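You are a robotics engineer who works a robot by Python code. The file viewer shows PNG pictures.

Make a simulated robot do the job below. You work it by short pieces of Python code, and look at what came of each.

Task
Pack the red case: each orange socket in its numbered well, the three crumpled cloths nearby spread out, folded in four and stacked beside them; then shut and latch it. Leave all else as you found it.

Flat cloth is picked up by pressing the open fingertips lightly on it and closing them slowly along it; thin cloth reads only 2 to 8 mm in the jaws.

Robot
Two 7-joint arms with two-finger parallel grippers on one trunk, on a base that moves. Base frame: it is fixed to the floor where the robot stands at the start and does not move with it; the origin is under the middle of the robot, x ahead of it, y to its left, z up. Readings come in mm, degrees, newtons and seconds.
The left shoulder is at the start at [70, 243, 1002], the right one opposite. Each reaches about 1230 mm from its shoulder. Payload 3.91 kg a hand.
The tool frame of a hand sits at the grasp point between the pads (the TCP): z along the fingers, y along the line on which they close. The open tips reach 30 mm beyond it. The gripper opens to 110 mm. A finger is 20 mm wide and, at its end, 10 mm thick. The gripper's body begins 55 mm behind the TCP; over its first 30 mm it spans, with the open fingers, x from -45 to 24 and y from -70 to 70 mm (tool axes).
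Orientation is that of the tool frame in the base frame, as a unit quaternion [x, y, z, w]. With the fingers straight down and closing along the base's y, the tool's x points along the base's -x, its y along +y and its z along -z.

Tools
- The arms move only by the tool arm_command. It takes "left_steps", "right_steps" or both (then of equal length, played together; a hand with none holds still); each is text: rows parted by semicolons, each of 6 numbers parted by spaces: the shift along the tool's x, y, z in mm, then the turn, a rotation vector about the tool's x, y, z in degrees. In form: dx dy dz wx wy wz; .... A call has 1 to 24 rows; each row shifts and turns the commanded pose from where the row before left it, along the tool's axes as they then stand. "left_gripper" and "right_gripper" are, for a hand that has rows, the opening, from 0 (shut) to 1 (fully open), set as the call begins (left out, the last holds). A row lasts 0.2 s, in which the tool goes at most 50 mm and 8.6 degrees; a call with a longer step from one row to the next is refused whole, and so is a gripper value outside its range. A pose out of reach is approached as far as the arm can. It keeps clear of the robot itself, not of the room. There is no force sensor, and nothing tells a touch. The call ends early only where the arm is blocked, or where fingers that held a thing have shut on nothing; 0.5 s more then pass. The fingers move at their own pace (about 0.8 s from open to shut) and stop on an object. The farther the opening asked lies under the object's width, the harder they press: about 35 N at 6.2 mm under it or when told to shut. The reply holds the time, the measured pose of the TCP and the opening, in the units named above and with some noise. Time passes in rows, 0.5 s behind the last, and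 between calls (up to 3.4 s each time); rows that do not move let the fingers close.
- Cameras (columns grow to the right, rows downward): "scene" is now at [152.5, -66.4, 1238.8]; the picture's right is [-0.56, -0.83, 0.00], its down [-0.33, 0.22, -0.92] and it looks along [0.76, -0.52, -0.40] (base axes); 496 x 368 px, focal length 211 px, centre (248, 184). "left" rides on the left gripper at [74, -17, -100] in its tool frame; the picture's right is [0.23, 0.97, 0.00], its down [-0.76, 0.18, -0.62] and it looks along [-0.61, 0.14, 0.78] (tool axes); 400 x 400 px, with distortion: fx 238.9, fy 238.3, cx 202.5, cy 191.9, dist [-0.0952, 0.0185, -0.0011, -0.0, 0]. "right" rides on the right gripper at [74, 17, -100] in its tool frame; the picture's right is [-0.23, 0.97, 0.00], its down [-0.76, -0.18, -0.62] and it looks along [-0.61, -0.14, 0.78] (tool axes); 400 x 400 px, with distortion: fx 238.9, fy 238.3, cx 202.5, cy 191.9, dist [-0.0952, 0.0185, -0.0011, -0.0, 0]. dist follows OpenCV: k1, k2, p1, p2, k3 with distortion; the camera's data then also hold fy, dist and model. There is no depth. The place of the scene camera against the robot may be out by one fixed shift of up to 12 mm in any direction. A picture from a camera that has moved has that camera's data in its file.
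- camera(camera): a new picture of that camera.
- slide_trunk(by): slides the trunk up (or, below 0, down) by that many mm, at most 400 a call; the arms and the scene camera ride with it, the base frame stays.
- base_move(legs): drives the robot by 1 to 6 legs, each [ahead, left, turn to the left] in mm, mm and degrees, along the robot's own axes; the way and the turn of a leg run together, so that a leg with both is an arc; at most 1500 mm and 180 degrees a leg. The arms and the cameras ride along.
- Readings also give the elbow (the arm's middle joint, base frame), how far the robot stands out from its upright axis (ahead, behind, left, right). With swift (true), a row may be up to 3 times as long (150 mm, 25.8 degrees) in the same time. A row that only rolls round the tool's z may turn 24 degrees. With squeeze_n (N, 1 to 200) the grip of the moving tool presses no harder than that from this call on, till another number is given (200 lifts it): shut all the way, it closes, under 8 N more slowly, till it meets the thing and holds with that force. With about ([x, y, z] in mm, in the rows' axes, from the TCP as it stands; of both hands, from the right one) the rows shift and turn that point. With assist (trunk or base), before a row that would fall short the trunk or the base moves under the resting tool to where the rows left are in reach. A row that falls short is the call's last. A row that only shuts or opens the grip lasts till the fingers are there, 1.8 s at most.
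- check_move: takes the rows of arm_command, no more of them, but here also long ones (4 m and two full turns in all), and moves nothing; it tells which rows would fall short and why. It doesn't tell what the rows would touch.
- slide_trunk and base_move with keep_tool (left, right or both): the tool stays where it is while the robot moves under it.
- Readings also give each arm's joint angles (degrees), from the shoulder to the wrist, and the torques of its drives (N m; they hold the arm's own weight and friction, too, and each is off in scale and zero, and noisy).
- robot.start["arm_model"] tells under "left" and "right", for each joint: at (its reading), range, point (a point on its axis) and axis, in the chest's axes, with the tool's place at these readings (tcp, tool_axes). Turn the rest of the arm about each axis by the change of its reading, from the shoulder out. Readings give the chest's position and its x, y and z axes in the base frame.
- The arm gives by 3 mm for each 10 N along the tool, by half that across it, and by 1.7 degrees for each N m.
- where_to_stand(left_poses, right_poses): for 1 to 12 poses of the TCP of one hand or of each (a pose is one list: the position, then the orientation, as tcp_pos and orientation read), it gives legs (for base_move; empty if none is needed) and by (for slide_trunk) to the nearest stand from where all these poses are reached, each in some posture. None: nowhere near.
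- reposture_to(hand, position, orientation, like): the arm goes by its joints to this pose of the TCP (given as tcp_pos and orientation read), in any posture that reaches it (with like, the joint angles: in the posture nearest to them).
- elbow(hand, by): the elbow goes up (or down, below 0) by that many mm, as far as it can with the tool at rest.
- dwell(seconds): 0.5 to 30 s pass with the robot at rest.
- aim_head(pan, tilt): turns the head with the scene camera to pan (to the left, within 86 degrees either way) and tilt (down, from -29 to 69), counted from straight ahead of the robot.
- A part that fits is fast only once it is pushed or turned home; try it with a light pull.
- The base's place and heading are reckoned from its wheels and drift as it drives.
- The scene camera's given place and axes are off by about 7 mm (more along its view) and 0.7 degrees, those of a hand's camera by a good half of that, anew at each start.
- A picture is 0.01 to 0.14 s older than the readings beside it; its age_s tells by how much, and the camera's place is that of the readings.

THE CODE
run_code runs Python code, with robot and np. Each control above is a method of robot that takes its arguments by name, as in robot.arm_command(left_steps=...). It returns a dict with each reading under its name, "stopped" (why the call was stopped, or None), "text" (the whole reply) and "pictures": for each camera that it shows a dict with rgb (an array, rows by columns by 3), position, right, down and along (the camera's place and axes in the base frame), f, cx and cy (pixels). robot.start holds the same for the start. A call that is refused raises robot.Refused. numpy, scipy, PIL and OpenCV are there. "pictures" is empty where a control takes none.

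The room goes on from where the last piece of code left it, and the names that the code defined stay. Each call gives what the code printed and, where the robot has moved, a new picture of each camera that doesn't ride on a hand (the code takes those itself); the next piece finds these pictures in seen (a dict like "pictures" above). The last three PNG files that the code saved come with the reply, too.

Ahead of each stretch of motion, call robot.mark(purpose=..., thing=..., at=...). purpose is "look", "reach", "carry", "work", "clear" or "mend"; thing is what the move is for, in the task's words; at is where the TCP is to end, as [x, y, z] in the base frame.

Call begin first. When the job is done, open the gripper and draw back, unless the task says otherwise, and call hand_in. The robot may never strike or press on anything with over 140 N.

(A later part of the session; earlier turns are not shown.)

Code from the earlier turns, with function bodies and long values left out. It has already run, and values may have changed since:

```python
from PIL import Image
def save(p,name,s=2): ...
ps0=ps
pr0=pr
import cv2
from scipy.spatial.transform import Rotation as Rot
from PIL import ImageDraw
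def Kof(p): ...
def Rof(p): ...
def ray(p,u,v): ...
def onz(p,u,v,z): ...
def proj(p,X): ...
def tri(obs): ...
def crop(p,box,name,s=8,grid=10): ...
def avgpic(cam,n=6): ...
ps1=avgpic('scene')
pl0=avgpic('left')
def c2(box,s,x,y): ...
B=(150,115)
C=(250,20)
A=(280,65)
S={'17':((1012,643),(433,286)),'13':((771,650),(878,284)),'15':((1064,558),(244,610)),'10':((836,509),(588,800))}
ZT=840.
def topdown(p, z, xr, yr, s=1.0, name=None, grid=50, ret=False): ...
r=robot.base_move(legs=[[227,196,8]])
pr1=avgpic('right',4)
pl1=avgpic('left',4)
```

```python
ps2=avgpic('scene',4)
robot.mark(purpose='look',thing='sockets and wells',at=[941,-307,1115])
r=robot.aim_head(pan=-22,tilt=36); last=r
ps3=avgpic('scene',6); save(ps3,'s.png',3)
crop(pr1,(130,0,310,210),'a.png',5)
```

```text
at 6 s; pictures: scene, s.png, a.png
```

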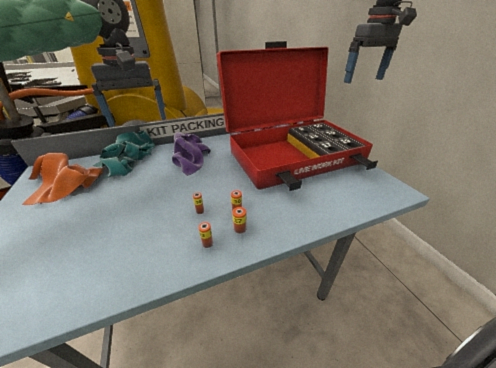

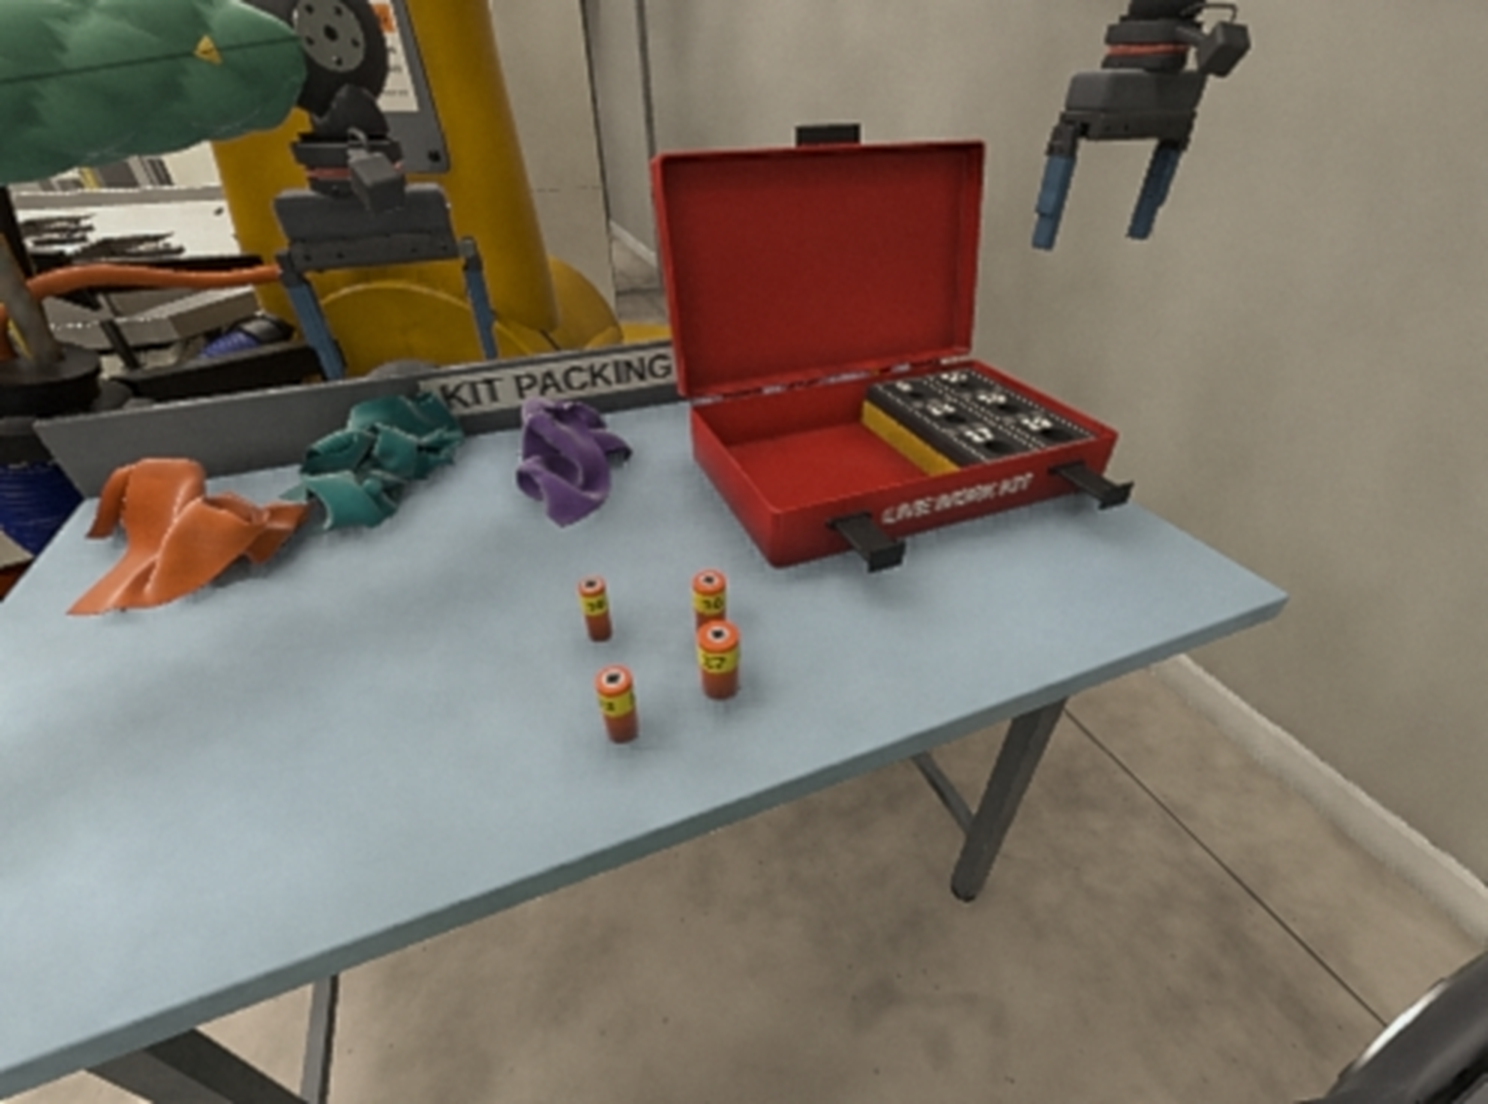

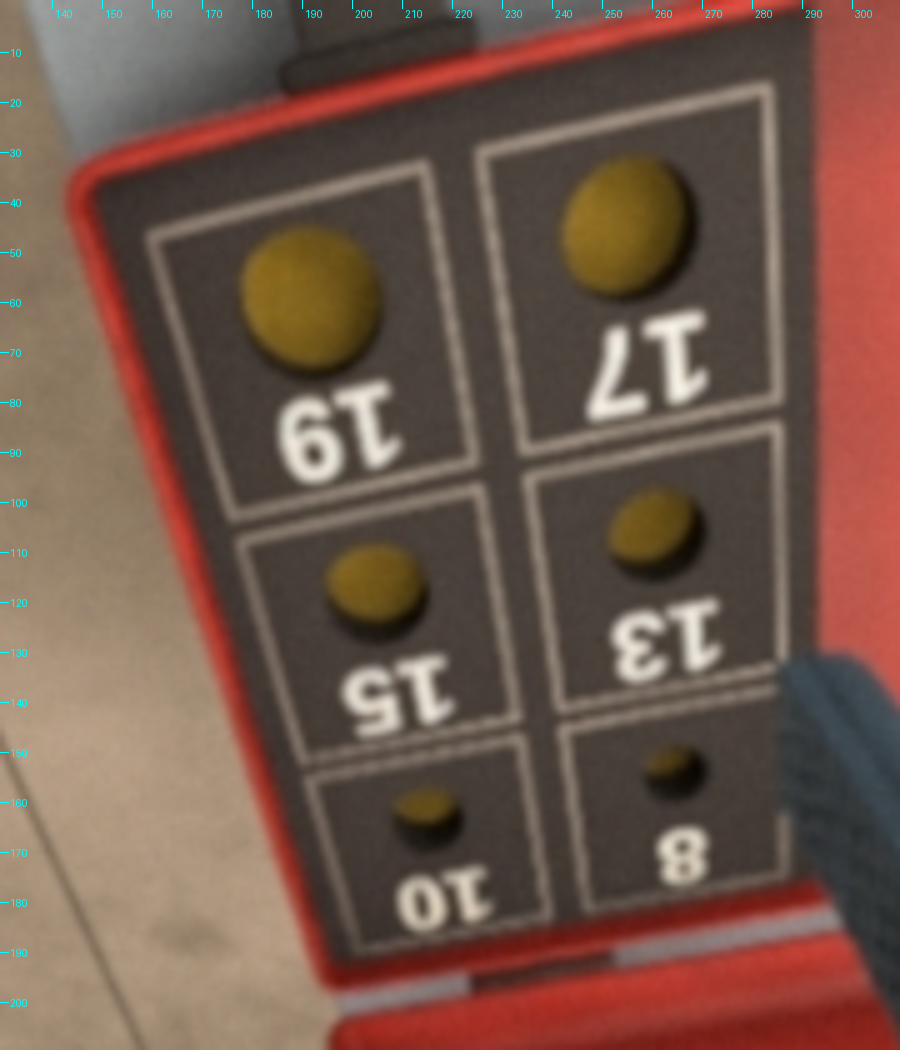

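```python
crop(ps3,(185,180,260,255),'a.png',14)
crop(ps3,(215,100,385,200),'b.png',8)
crop(ps3,(85,40,400,135),'c.png',4)
A=(130,0)
W={'19':(311,300),'17':(629,229),'15':(377,594),'13':(657,535),'10':(428,819),'8':(676,772)}
for k,v in W.items(): print(k,[onz(pr1,*c2(A,5,*v),z) for z in (895,905)])
for n,(u,v) in {'FR':(1288,594),'BL':(85,498),'F':(0,1065)}.items(): print(n,onz(ps3,u/3-.33,v/3-.33,ZT))
print(onz(ps2,103,268,ZT))
```

```text
19 [array([ 913.8, -316.5,  895. ]), array([ 912.3, -316. ,  905. ])]
17 [array([ 905.2, -239.9,  895. ]), array([ 904. , -241.7,  905. ])]
15 [array([ 989.8, -307.6,  895. ]), array([ 986. , -307.4,  905. ])]
13 [array([ 980.3, -230.8,  895. ]), array([ 976.7, -232.9,  905. ])]
10 [array([1064.1, -298.6,  895. ]), array([1057.9, -298.6,  905. ])]
8 [array([1054.7, -221.8,  895. ]), array([1048.8, -224.2,  905. ])]
FR [ 687.7 -400.9  840. ]
BL [1160.6  761.6  840. ]
F [564.8 511.  840. ]
[538.7 666.8 840. ]
at 6 s; pictures: a.png, b.png, c.png
```

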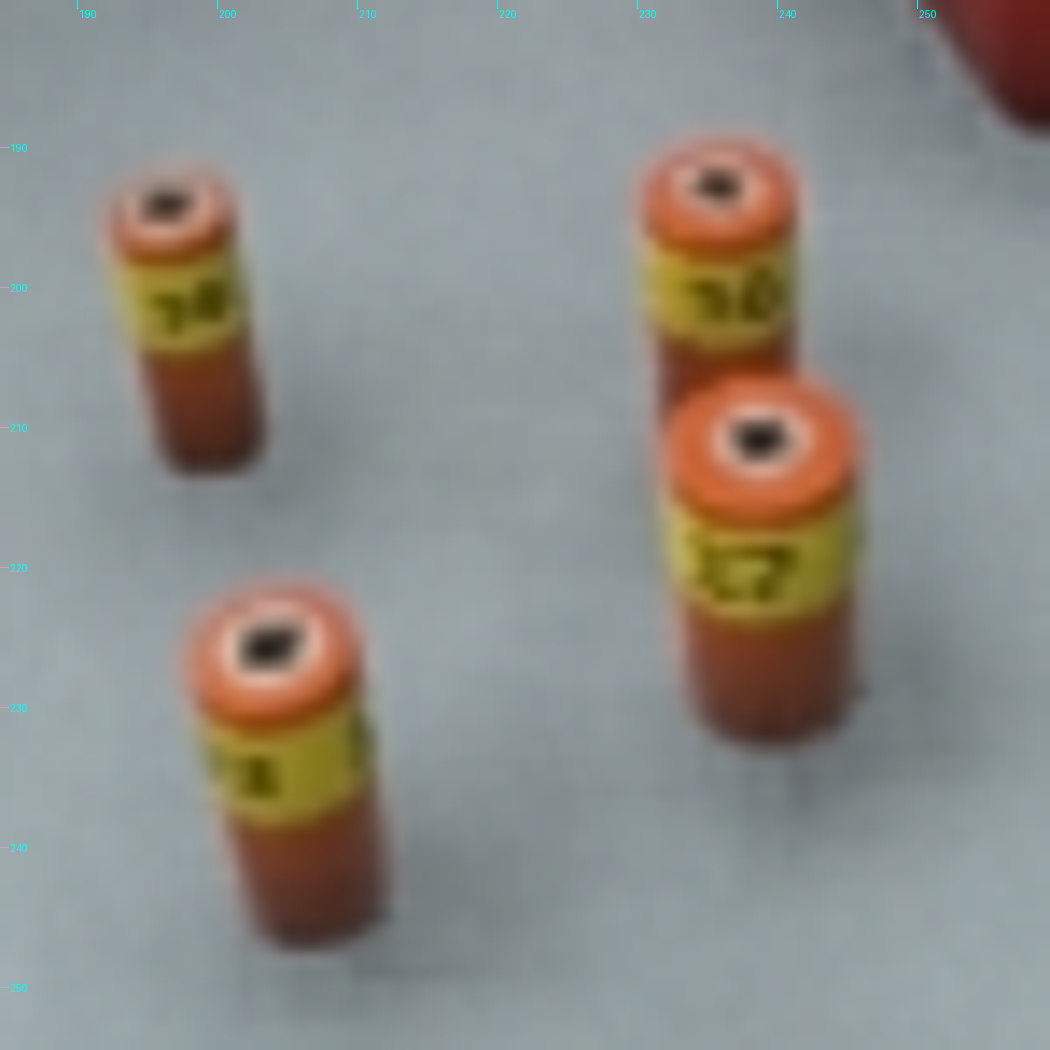

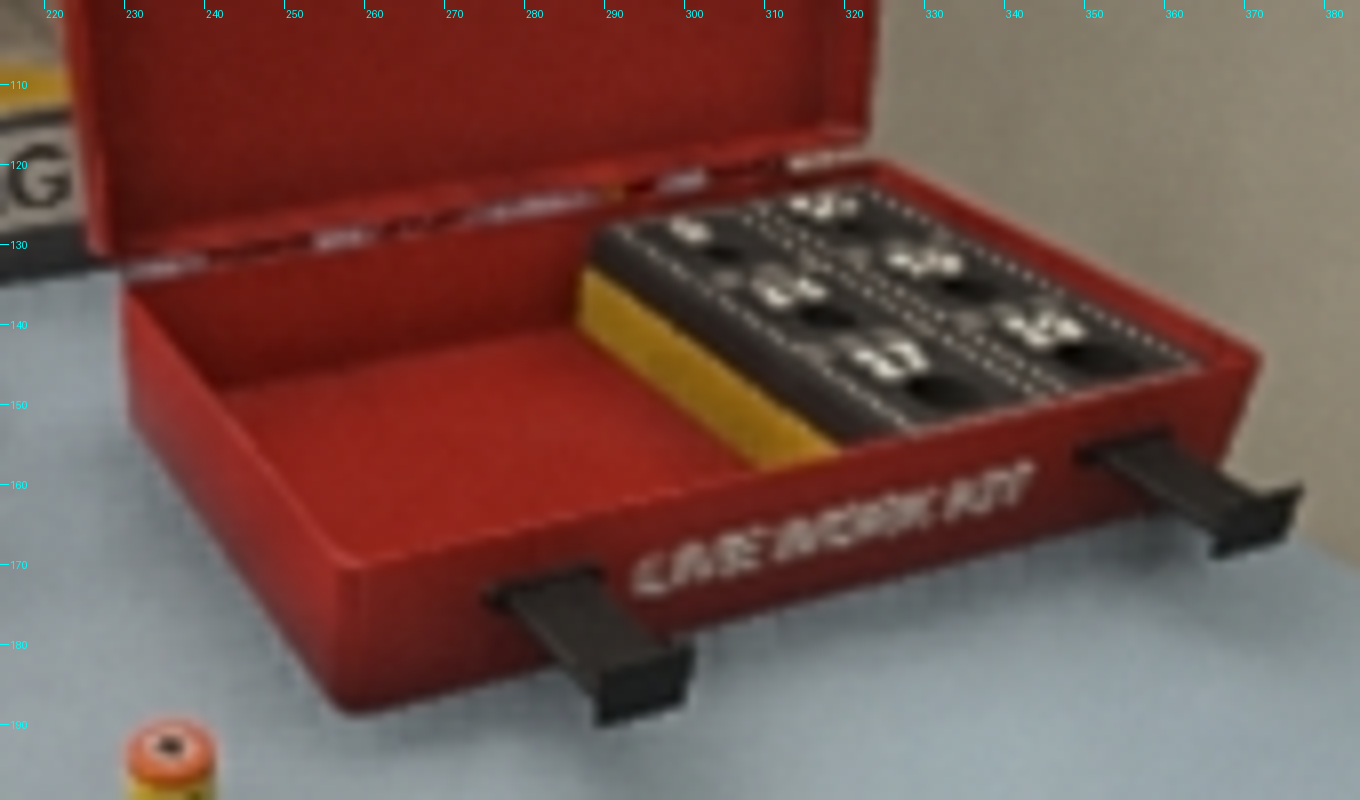

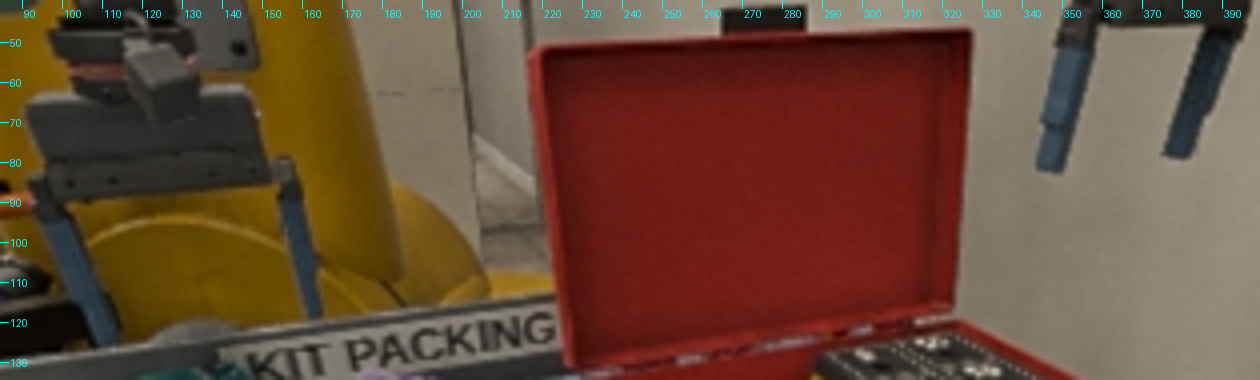

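```python
from scipy.spatial.transform import Slerp
TH=7.0
RW=Rot.from_euler('z',TH,degrees=True)   # work -> base
def b2w(p): return RW.inv().apply(np.array(p,float))
def w2b(p): return RW.apply(np.array(p,float))
def wpic(p):
    q=dict(p)
    for k in ['position','right','down','along']: q[k]=b2w(p[k])
    return q
R0=Rot.from_matrix([[-1,0,0],[0,1,0],[0,0,-1]])
def Rd(yaw=0,pitch=0,roll=0):
    return Rot.from_euler('z',yaw,degrees=True)*Rot.from_euler('y',-pitch,degrees=True)*Rot.from_euler('x',roll,degrees=True)*R0
def meas(h,r=None):
    r=r or last
    return b2w(r[h+'_tcp_pos']), RW.inv()*Rot.from_quat(r[h+'_orientation'])
CMD={h:meas(h) for h in('left','right')}
def sync(*hs):
    for h in hs or ('left','right'): CMD[h]=meas(h)
def mark(purpose,thing,at): robot.mark(purpose=purpose,thing=thing,at=[round(float(x),1) for x in w2b(at)])
def ypr(R):
    e=(R*R0.inv()).as_euler('ZYX',degrees=True); return np.array([e[0],-e[1],e[2]])
def status(r=None,hs=('left','right')):
    r=r or last
    for h in hs:
        p,R=meas(h,r); print(h,'p',p,'ypr',ypr(R),'err',p-CMD[h][0],'w',r[h+'_gripper_width'],'elb',b2w(r[h+'_elbow']),'q',r[h+'_joint angles'])
    if r.get('stopped'): print('STOPPED',r['stopped'])
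def plan(paths,v=42,w=7.5,rad=40,ease=True,nmin=1):
    # paths: {hand:[(p,R) or (p,R,speed)...]} equal numbers of waypoints; returns {hand:[(p,R)]} per row
    hs=list(paths); n=len(paths[hs[0]])
    P={h:[np.array(CMD[h][0],float)]+[np.array(x[0],float) for x in paths[h]] for h in hs}
    Q={h:[CMD[h][1]] for h in hs}
    for h in hs:
        for x in paths[h]: Q[h].append(x[1] if len(x)>1 and x[1] is not None else Q[h][-1])
    vs=[min([paths[h][i][2] for h in hs if len(paths[h][i])>2] or [v]) for i in range(n)]
    M=60; sl={h:Slerp(np.arange(n+1),Rot.concatenate(Q[h])) for h in hs}
    ts=np.linspace(0,n,n*M+1)
    L=[max(np.linalg.norm(P[h][i+1]-P[h][i]) for h in hs) for i in range(n)]
    def lin(h,t):
        i=min(int(t),n-1); return P[h][i]+(P[h][i+1]-P[h][i])*(t-i)
    def pos(h,t):
        k=int(round(t))
        if 0<k<n and rad>0:
            a=min(.45,rad/max(L[k-1],1e-6)); b=min(.45,rad/max(L[k],1e-6))
            if k-a<t<k+b:
                s=.5*(t-k+a)/a if t<k else .5+.5*(t-k)/b
                return (1-s)**2*lin(h,k-a)+2*s*(1-s)*P[h][k]+s*s*lin(h,k+b)
        return lin(h,t)
    D={h:np.array([pos(h,t) for t in ts]) for h in hs}
    c=np.zeros(len(ts)-1); vv=np.repeat(vs,M)
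    for h in hs:
        Rs=sl[h](ts); c=np.maximum(c,np.linalg.norm(np.diff(D[h],axis=0),axis=1)/vv)
        c=np.maximum(c,np.degrees((Rs[:-1].inv()*Rs[1:]).magnitude())/w)
    C=np.r_[0,np.cumsum(c+1e-9)]; T=C[-1]
    if ease and T>1.5:
        N=max(int(np.ceil(T+1.0)),nmin); wts=np.ones(N); wts[0]=.55; wts[-1]=.45
    else:
        N=max(int(np.ceil(T-1e-4)),nmin,1); wts=np.ones(N)
    s=np.cumsum(wts)/wts.sum()*T; tt=np.clip(np.interp(s,C,ts),0,n); tt[-1]=n
    return {h:[(pos(h,t),sl[h]([t])[0]) for t in tt] for h in hs}
def torows(start,poses):
    p,R=start; out=[]
    for q,S in poses:
        d=R.inv().apply(q-p); wv=np.degrees((R.inv()*S).as_rotvec()); out.append(' '.join('%.3f'%x for x in (*d,*wv))); p,R=q,S
    return out
def play(poses,lg=None,rg=None,quiet=False,**kw):
    global last
    hs=list(poses); N=len(poses[hs[0]]); k=int(np.ceil(N/24)); per=int(np.ceil(N/k))
    for i in range(0,N,per):
        a=dict(kw)
        for h in hs: a[h+'_steps']='; '.join(torows(CMD[h],poses[h][i:i+per]))
        if i==0:
            if lg is not None: a['left_gripper']=min(1,lg/110)
            if rg is not None: a['right_gripper']=min(1,rg/110)
        last=robot.arm_command(**a)
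        for h in hs: CMD[h]=poses[h][i:i+per][-1]
        if last.get('stopped'):
            print(last['text']); status(); sync(*hs); raise RuntimeError('stopped: '+str(last['stopped']))
    if not quiet: print('rows',N,'t',last['time_s']); status(hs=hs)
    return last
def go(left=None,right=None,lg=None,rg=None,v=42,w=7.5,rad=40,ease=True,nmin=1,quiet=False,**kw):
    paths={h:x for h,x in(('left',left),('right',right)) if x is not None}
    return play(plan(paths,v,w,rad,ease,nmin),lg,rg,quiet,**kw)
def grip(lg=None,rg=None,n=1,**kw):
    hs=[h for h,g in(('left',lg),('right',rg)) if g is not None]
    return play({h:[CMD[h]]*n for h in hs},lg,rg,**kw)
def check(left=None,right=None):
    a={}
    for h,x in(('left',left),('right',right)):
        if x is not None: a[h+'_steps']='; '.join(torows(CMD[h],[(np.array(y[0],float),y[1]) for y in x]))
    r=robot.check_move(**a); print(r['text']); return r
def pic(cam,n=4):
    p=wpic(avgpic(cam,n)); p['cam']=cam
    if cam!='scene': p['tool']=meas(cam)
    return p
Ps3,Pr1,Pl1,Ps2=wpic(ps3),wpic(pr1),wpic(pl1),wpic(ps2)
Pr1['tool']=meas('right');Pl1['tool']=meas('left')
status()
SP={'10':(166,205),'15':(717,186),'17':(759,439),'13':(269,648)}
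for k,v in SP.items(): print(k,onz(Ps3,*c2((185,180),14,*v),899))
WS={'19':(1092,356),'17':(940,390),'15':(966,286),'13':(828,314),'10':(853,225),'8':(725,250)}
for k in W: print(k,tri([(Pr1,*c2((130,0),5,*W[k])),(Ps3,*c2((215,100),8,*WS[k]))]))
for s,o in ((1,(1050/4+85-.5,170/4+40-.5)),(-1,(1177/4+85-.5,157/4+40-.5))):
    p,R=meas('right'); print(proj(Ps3,p+R.apply([0,60*s,30])),o)
p,R=meas('left'); print(proj(Ps3,p+R.apply([0,60,30])),proj(Ps3,p+R.apply([0,-60,30])))
```

```text
left p [ 999.6  202.3 1047.8] ypr [ 0.5 -0.1  0.1] err [0. 0. 0.] w 110.0 elb [ 781.5  653.6 1159. ] q [108.3, 27.9, -88.0, 96.0, -73.0, 98.4, -110.4]
right p [ 897.4 -418.1 1115.1] ypr [ 0.5 -0.1  0.1] err [0. 0. 0.] w 110.0 elb [ 400.3 -522.7 1265. ] q [-9.3, 118.9, 18.8, 97.8, 119.2, -93.1, 15.9]
10 [807.5 116.3 899. ]
15 [778.3  28.  899. ]
17 [717.3  41.9 899. ]
13 [702.6 120.9 899. ]
19 (array([ 873.8, -420. ,  901.9]), [8.0, 8.0])
17 (array([ 875.3, -343.6,  898.3]), [8.3, 8.3])
15 (array([ 950.7, -420.1,  900.1]), [9.2, 9.2])
13 (array([ 950.7, -343.7,  898.5]), [8.4, 8.4])
10 (array([1029. , -419.4,  897.7]), [11.5, 11.5])
8 (array([1028.1, -342.8,  896.8]), [9.7, 9.7])
[[349.6  85.4]] (347.0, 82.0)
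[[380.9  82.2]] (378.75, 78.75)
[[117.1 125.8]] [[167.1 119.7]]
at 6 s; pictures: none, as the robot has not moved
```

```python
tg=np.array([765,30,985.])
mark('reach','socket 15',tg)
go(right=[(tg,Rd(0))],rg=56)
Pr2=pic('right'); save(Pr2,'r.png',3)
Ps4=pic('scene'); 
```

```text
rows 13 t 9.4
right p [764.5  32.  985.9] ypr [-0.1 -0.1  0.1] err [-0.5  2.   0.9] w 55.8 elb [ 562.4 -400.5 1343. ] q [-32.1, 137.3, 49.5, 133.6, 123.1, -68.5, 70.1]
at 9 s; pictures: scene, r.png
```

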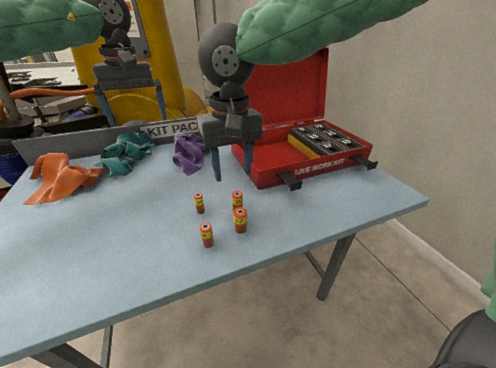

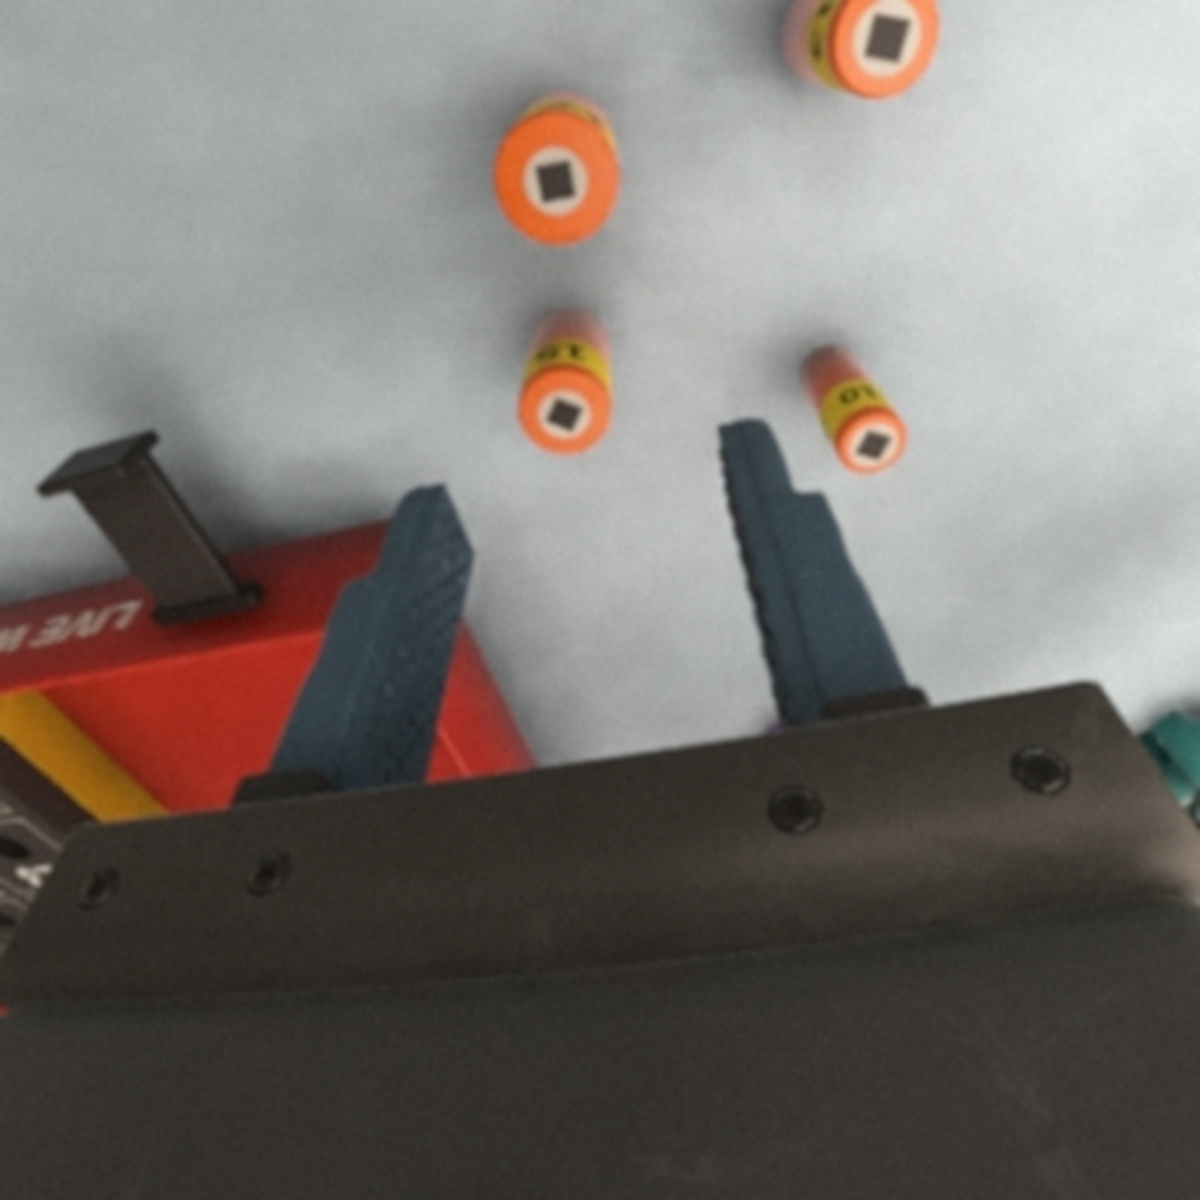

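```python
def tipcorners(p,wd):
    t,R=p['tool']; return {(sx,sy):proj(p,t+R.apply([10*sx,sy*wd/2,30]))[0] for sx in(1,-1) for sy in(1,-1)}
print('r2',tipcorners(Pr2,55.8)); print('r1',tipcorners(Pr1,110)); print('l1',tipcorners(Pl1,110))
crop(Pr2,(115,125,285,215),'a.png',8)
im=[]
for p,box in ((Pr1,(75,155,135,215)),(Pr1,(270,115,330,175)),(Pl1,(75,105,135,165)),(Pl1,(265,145,325,205))):
    crop(p,box,'t.png',8); im.append(np.array(Image.open('t.png')))
Image.fromarray(np.vstack([np.hstack(im[:2]),np.hstack(im[2:])])).save('b.png')
crop(Ps4,(190,140,270,250),'c.png',9)
for k,v in {'15':(565,414),'17':(555,181),'13':(887,38),'10':(873,444)}.items():
    print(k,onz(Pr2,*c2((0,0),3,*v),899))
```

```text
r2 {(1, 1): array([245. , 132.8]), (1, -1): array([154.8, 152. ]), (-1, 1): array([248.9, 161.4]), (-1, -1): array([165.1, 177.8])}
r1 {(1, 1): array([293.5, 124.4]), (1, -1): array([116.7, 161.6]), (-1, 1): array([293.6, 153.9]), (-1, -1): array([129.4, 185.9])}
l1 {(1, 1): array([290.2, 162.4]), (1, -1): array([117. , 126.1]), (-1, 1): array([277.6, 186.2]), (-1, -1): array([116.5, 155.1])}
15 [775.2  16.8 899. ]
17 [716.3  30.4 899. ]
13 [704.  108.5 899. ]
10 [804.9 102.4 899. ]
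at 9 s; pictures: t.png, b.png, c.png
```

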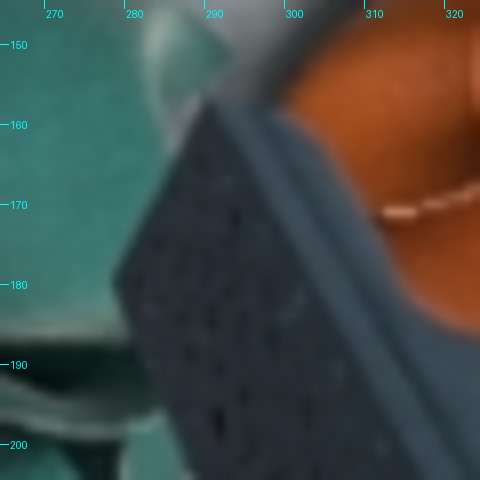

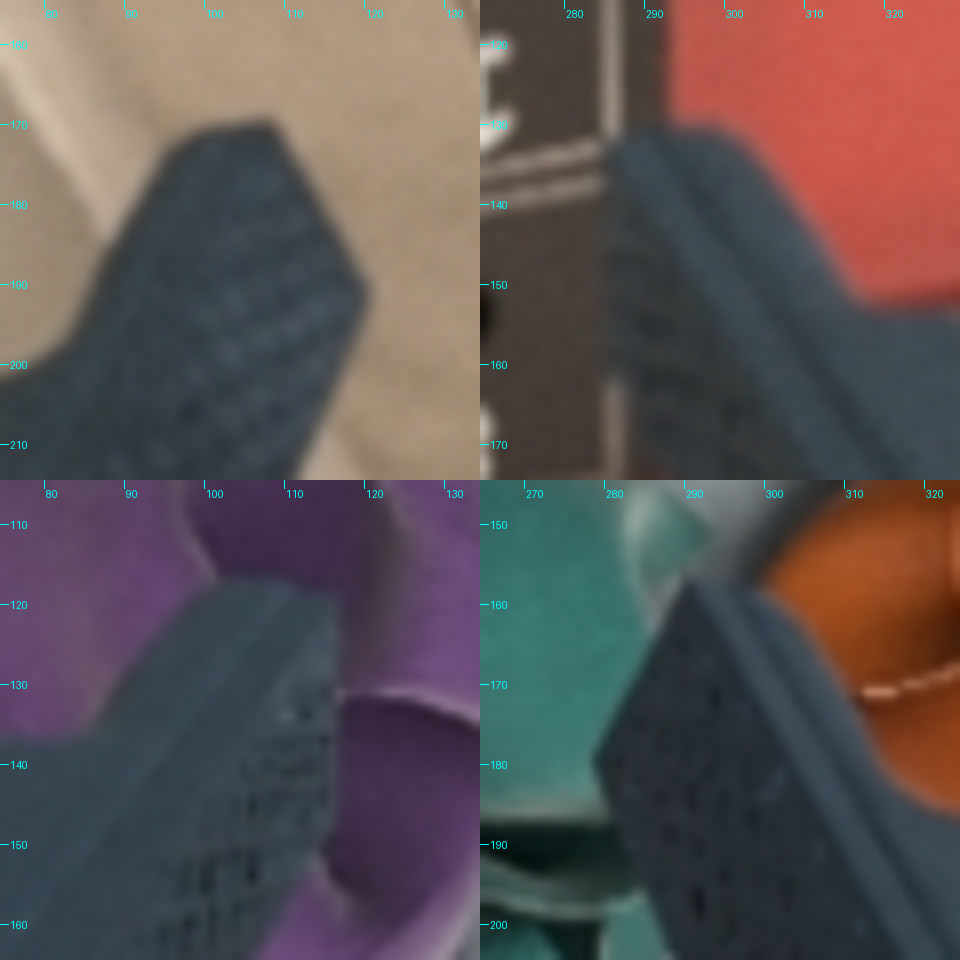

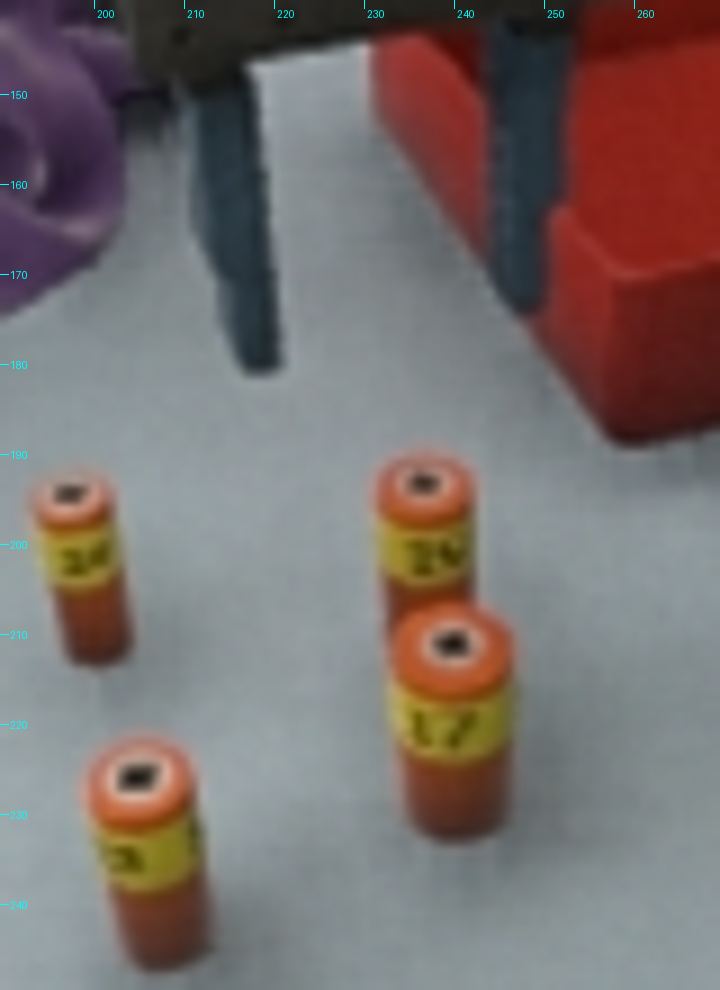

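```python
from scipy.optimize import least_squares
Ps1,Pl0,Pr0=wpic(ps1),wpic(pl0),wpic(pr0)
for p,c in((Ps1,'scene'),(Ps2,'scene'),(Ps3,'scene'),(Pl0,'left'),(Pl1,'left'),(Pr0,'right'),(Pr1,'right')): p['cam']=c
for p in(Ps1,Pl0,Pr0): p['old']=True
CAL={'scene':np.zeros(9),'left':np.zeros(6),'right':np.zeros(6),'base':np.zeros(3)}
def cal(p,C=None):
    C=C or CAL; c=C[p['cam']]; q=dict(p); R=Rof(p)
    pos=p['position']+R@c[:3]+(c[6:9] if len(c)>6 else 0)
    R=R@Rot.from_rotvec(np.radians(c[3:6])).as_matrix()
    if p.get('old'):
        B=Rot.from_euler('z',C['base'][2],degrees=True).as_matrix(); pos=B@pos+[C['base'][0],C['base'][1],0]; R=B@R
    q['position']=pos; q['right'],q['down'],q['along']=R.T; return q
KN=[]  # (pic, X, uv, sigma)
def tp(p,x,y,z=30,h=None): 
    t,R=p['tool'] if h is None else h; return t+R.apply([x,y,z])
KN+=[(Pr1,tp(Pr1,10,-55),(108.3,169.2),.7),(Pr1,tp(Pr1,-10,-55),(121,191.2),.7),(Pr1,tp(Pr1,10,55),(285,132),1),(Pr1,tp(Pr1,-10,55),(285.3,161),1.5)]
KN+=[(Pr2,tp(Pr2,10,-27.9),c2((0,0),3,443,483),1),(Pr2,tp(Pr2,-10,-27.9),c2((0,0),3,474,552),1),(Pr2,tp(Pr2,10,27.9),c2((0,0),3,719,425),1)]
KN+=[(Pl1,tp(Pl1,10,55),(290.5,156.3),.7),(Pl1,tp(Pl1,-10,55),(278.3,180),.7),(Pl1,tp(Pl1,10,-55),(117,119.3),1),(Pl1,tp(Pl1,-10,-55),(116.5,148),1.5)]
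hr1=Pr1['tool']; hr2=Pr2['tool']
KN+=[(Ps3,tp(None,10,60,h=hr1),(347.3,82),1),(Ps3,tp(None,10,-60,h=hr1),(380,78.6),1.2),(Ps4,tp(None,10,32.9,h=hr2),(218.6,181.1),.7),(Ps4,tp(None,10,-32.9,h=hr2),(248,174.5),1)]
OB={}  # name: [(pic,uv,sigma)]
def ob(n,p,uv,s=.7): OB.setdefault(n,[]).append((p,np.array(uv,float),s))
for k,(a,b) in S.items(): ob('s'+k,Ps1,c2((150,115),9,*a),.5); ob('s'+k,Pl0,c2((250,20),6,*b),.5)
for k,v in SP.items(): ob('s'+k,Ps3,c2((185,180),14,*v),.4)
for k,v in {'15':(565,414),'17':(555,181),'13':(887,38),'10':(873,444)}.items(): ob('s'+k,Pr2,c2((0,0),3,*v),.5)
for k in W: ob('w'+k,Pr1,c2((130,0),5,*W[k]),.7); ob('w'+k,Ps3,c2((215,100),8,*WS[k]),1.)
ob('purpleC',Pl1,(135,47)); ob('purpleC',Ps3,(186,175),1.)
ob('latchL1',Pr2,c2((0,0),3,154,431),1);ob('latchL1',Pl0,c2((0,60),5,856,129),1.5);ob('latchL1',Ps3,c2((215,100),8,596,726),1.5)
def bundle(verbose=True):
    names=list(OB); X0=[]
    for n in names: X0.append(tri([(cal(p),*uv) for p,uv,s in OB[n]])[0])
    keys=['scene','left','right','base']; sig=np.r_[5,5,8,.5,.5,.5,7,7,7, 3.5,3.5,4,.35,.35,.35, 3.5,3.5,4,.35,.35,.35, 5,5,.4]
    def un(x): return {'scene':x[:9],'left':x[9:15],'right':x[15:21],'base':x[21:24]}
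    def res(x):
        C=un(x); cache={}
        def cp(p):
            if id(p) not in cache: cache[id(p)]=cal(p,C)
            return cache[id(p)]
        r=[x[:24]/sig]
        for p,X,uv,s in KN: r.append((proj(cp(p),X)[0]-uv)/s)
        for i,n in enumerate(names):
            for p,uv,s in OB[n]: r.append((proj(cp(p),x[24+3*i:27+3*i])[0]-uv)/s)
        return np.concatenate(r)
    x0=np.r_[np.concatenate([CAL[k] for k in keys]),np.ravel(X0)]
    o=least_squares(res,x0,loss='soft_l1'); CAL.update(un(o.x))
    cov=np.linalg.inv(o.jac.T@o.jac); sd=np.sqrt(np.diag(cov))
    PT={n:o.x[24+3*i:27+3*i] for i,n in enumerate(names)}
    if verbose:
        with np.printoptions(precision=2): print(CAL)
        rr=res(o.x)[24:].reshape(-1,2); print('KN res',np.linalg.norm(rr[:len(KN)],axis=1)); j=len(KN)
        for i,n in enumerate(names):
            m=len(OB[n]); print(n,PT[n],'sd',sd[24+3*i:27+3*i],'res',np.linalg.norm(rr[j:j+m],axis=1)); j+=m
    return PT
PT=bundle()
```

```text
{'scene': array([ 1.98, -0.71,  4.28, -0.43,  0.34,  0.83, -4.87, -1.16,  0.05]), 'left': array([-0.1 ,  3.71,  0.44, -0.14, -0.03, -0.02]), 'right': array([ 4.18, -4.97,  0.09, -0.18,  0.33,  0.02]), 'base': array([6.22, 0.35, 0.14])}
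KN res [0.9 2.2 0.1 0.3 1.4 1.  2.7 0.4 0.6 0.3 0.4 0.7 0.4 0.9 0.7]
s17 [714.7  36.  893.2] sd [0.7 0.6 2.3] res [0.3 0.4 0.4 0.3]
s13 [702.  115.5 892.4] sd [0.8 0.9 2.3] res [0.1 0.2 0.  0.1]
s15 [774.6  22.1 893.3] sd [1.2 0.7 2.4] res [0.3 0.1 0.7 0.4]
s10 [805.1 109.5 893.1] sd [1.7 1.  2.7] res [0.1 0.3 0.9 0.5]
w19 [ 866.6 -419.   894.8] sd [1.6 1.5 4.2] res [0.  0.1]
w17 [ 867.3 -342.3  893.8] sd [1.6 1.5 3.7] res [0.1 0.2]
w15 [ 942.6 -419.2  894.6] sd [2.5 1.7 4.6] res [0.  0.1]
w13 [ 942.  -342.5  895.7] sd [2.3 1.7 4. ] res [0.  0.1]
w10 [1017.9 -419.   893.6] sd [4.3 2.  6. ] res [0.2 0.9]
w8 [1016.7 -342.2  895.2] sd [3.4 1.9 4.5] res [0.1 0.4]
purpleC [979.  116.5 841. ] sd [1.7 1.6 4.8] res [0.  0.1]
latchL1 [ 756.1 -115.5  873.1] sd [1.6 2.4 3.6] res [0.  0.2 0.3]
at 9 s; pictures: none, as the robot has not moved
```

```python
def hand_err(h): return meas(h)[0]-CMD[h][0]
s=PT['s15']; tg=np.array([s[0],s[1],907.])
mark('reach','socket 15',tg)
go(right=[(tg+[0,0,40],Rd(0),35),(tg,Rd(0),22)],rad=20)
Pr3=pic('right',3); save(Pr3,'r.png',3)
```

```text
rows 4 t 10.7
right p [774.5  23.8 907.4] ypr [-0.1 -0.1  0.1] err [-0.2  1.7  0.4] w 55.8 elb [ 604.8 -407.7 1299. ] q [-40.2, 136.3, 48.2, 135.4, 113.0, -65.1, 74.2]
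at 11 s; pictures: scene, r.png
```

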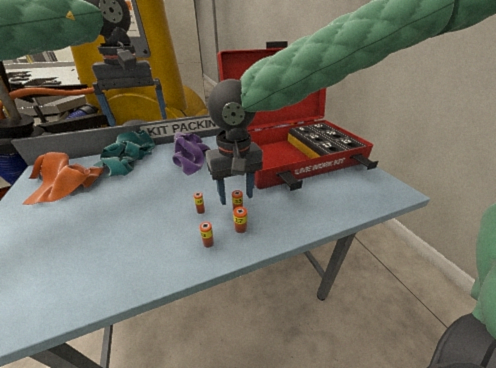

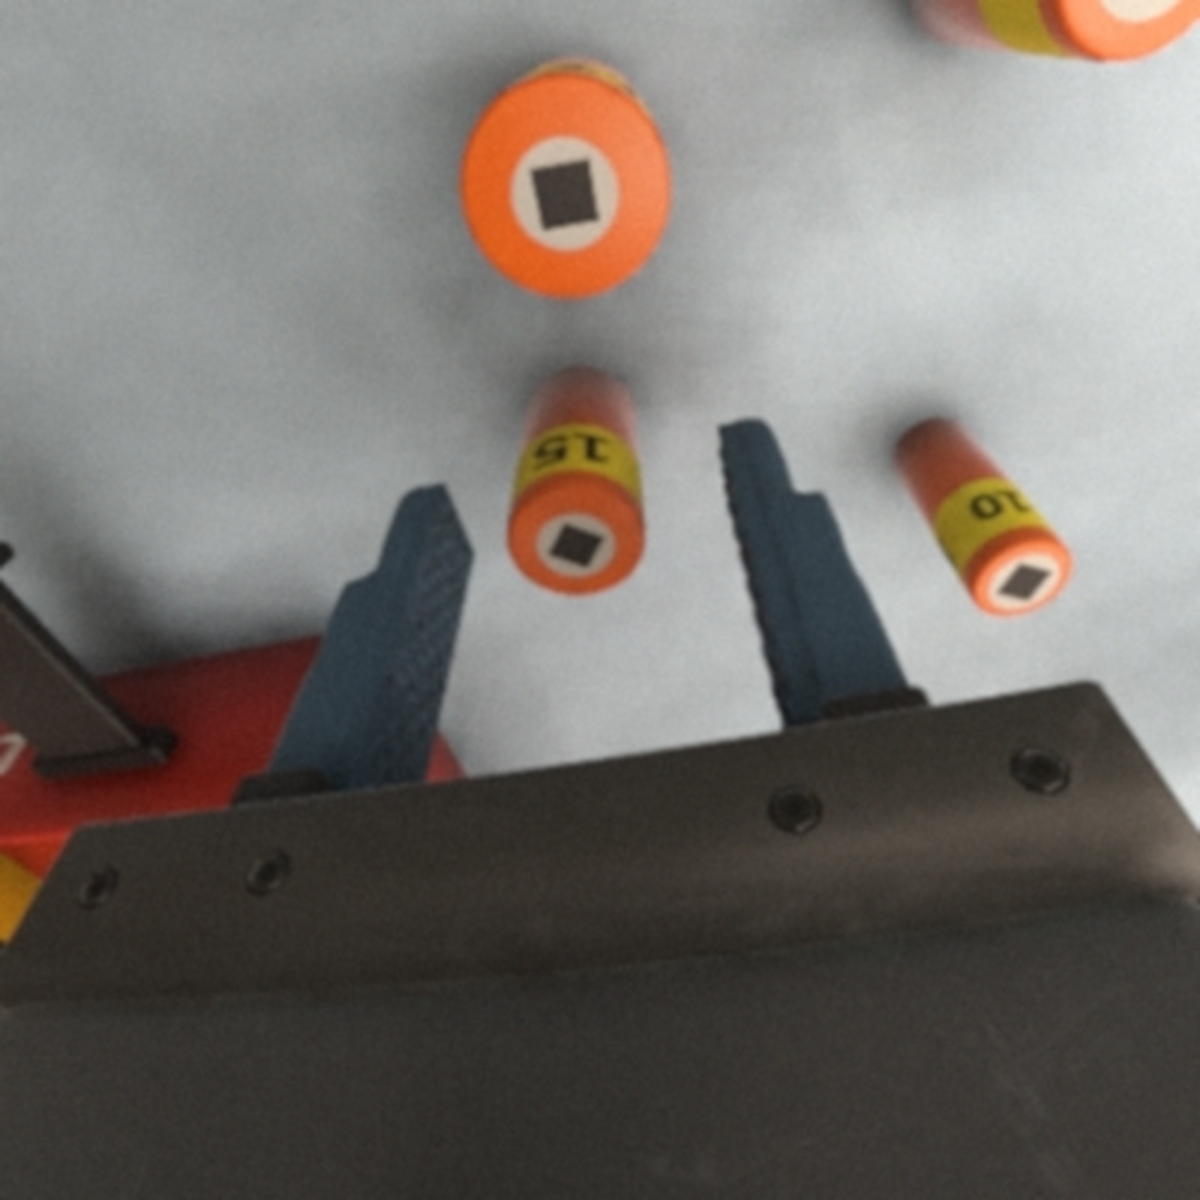

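```python
for k,v in {'15':(576,545),'17':(565,194),'10':(1024,581)}.items(): ob('s'+k,Pr3,c2((0,0),3,*v),.4)
PT=bundle()
def dia(p,pts,z):
    P=np.array([onz(cal(p),*c2((0,0),3,*q),z)[:2] for q in pts]); return np.linalg.norm(P[0]-P[1]),np.linalg.norm(P[2]-P[3]),P.mean(0)
print(dia(Pr3,[(462,187),(670,187),(566,70),(566,298)],PT['s17'][2]))
print(dia(Pr3,[(508,535),(645,535),(576,474),(576,596)],PT['s15'][2]))
# bottom near edge of socket 15 gives the table height
o,d=ray(cal(Pr3),*c2((0,0),3,581,366)); 
for z in (830,835,840,845): q=o+d*(z-o[2])/d[2]; print(z,q,np.linalg.norm(q[:2]-PT['s15'][:2]))
```

```text
{'scene': array([ 1.84, -0.02,  3.74, -0.29,  0.28,  0.86, -3.25, -2.21, -1.14]), 'left': array([-0.09,  3.56,  0.42, -0.2 , -0.03, -0.04]), 'right': array([ 3.86, -6.61, -0.1 , -0.82,  0.44,  0.08]), 'base': array([6.88, 0.15, 0.18])}
KN res [0.8 2.1 0.2 0.3 1.3 0.9 2.6 0.4 0.6 0.3 0.3 1.  0.  0.7 0.6]
s17 [715.4  36.1 893.7] sd [0.5 0.5 1.6] res [0.2 0.3 0.5 0.4 0.3]
s13 [702.6 115.  893.1] sd [0.7 0.7 1.6] res [0.2 0.1 0.1 0.1]
s15 [775.1  22.1 894. ] sd [0.9 0.4 1.4] res [0.3 0.1 0.6 0.6 0.1]
s10 [805.4 109.3 894. ] sd [1.2 0.7 1.4] res [0.1 0.4 0.8 0.4 0. ]
w19 [ 868.7 -419.1  894.6] sd [1.3 1.1 4.2] res [0.  0.1]
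w17 [ 869.4 -342.4  893.6] sd [1.3 1.1 3.6] res [0.  0.1]
w15 [ 944.9 -419.3  894.7] sd [2.2 1.2 4.5] res [0. 0.]
w13 [ 944.2 -342.5  895.8] sd [2.  1.2 3.9] res [0.1 0.2]
w10 [1020.8 -419.1  893.8] sd [3.9 1.5 5.5] res [0.2 0.8]
w8 [1019.3 -342.1  895.7] sd [3.1 1.4 4.2] res [0.  0.2]
purpleC [979.1 116.7 842.1] sd [1.8 1.6 4.7] res [0.1 0.2]
latchL1 [ 756.9 -115.2  873.6] sd [1.5 2.1 3.3] res [0.  0.1 0.3]
(np.float64(29.092723650950816), np.float64(29.906727412110587), array([714.9,  36.4]))
(np.float64(25.815178999652474), np.float64(28.50025388842651), array([773.3,  22.6]))
830 [766.2  23.9 830. ] 9.078150291444144
835 [764.2  24.5 835. ] 11.154797786643606
840 [762.2  25.1 840. ] 13.234854548531723
845 [760.2  25.7 845. ] 15.316931693185097
at 11 s; pictures: none, as the robot has not moved
```

```python
CAMOFF={'left':np.array([74,-17,-100.]),'right':np.array([74,17,-100.])}
CMD['right']=(CMD['right'][0]+np.array([-0.2,1.7,0.5]),CMD['right'][1])
grip(rg=0,squeeze_n=25)
wl=PT['w15']; tg=np.array([wl[0],wl[1],978.]); p0=CMD['right'][0]
mark('carry','socket 15',tg)
go(right=[(p0+[0,-5,105],Rd(0)),(tg+[0,15,42],Rd(0)),(tg,Rd(0),25)],rad=50)
Pr4=pic('right',4); save(Pr4,'r.png',3)
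```

```text
rows 1 t 12.5
right p [774.6  23.9 908.6] ypr [-0.1 -0.1 -0.1] err [0.1 0.1 1.1] w 26.0 elb [ 603.9 -406.6 1300. ] q [-40.1, 136.4, 48.1, 135.3, 113.2, -65.2, 74.1]
rows 16 t 16.6
right p [ 945.1 -419.2  978.7] ypr [-0.1 -0.   0. ] err [0.1 0.1 0.7] w 26.0 elb [ 455.3 -558.7 1154. ] q [-33.1, 109.2, 38.7, 98.7, 106.0, -91.1, 20.8]
at 17 s; pictures: scene, r.png
```

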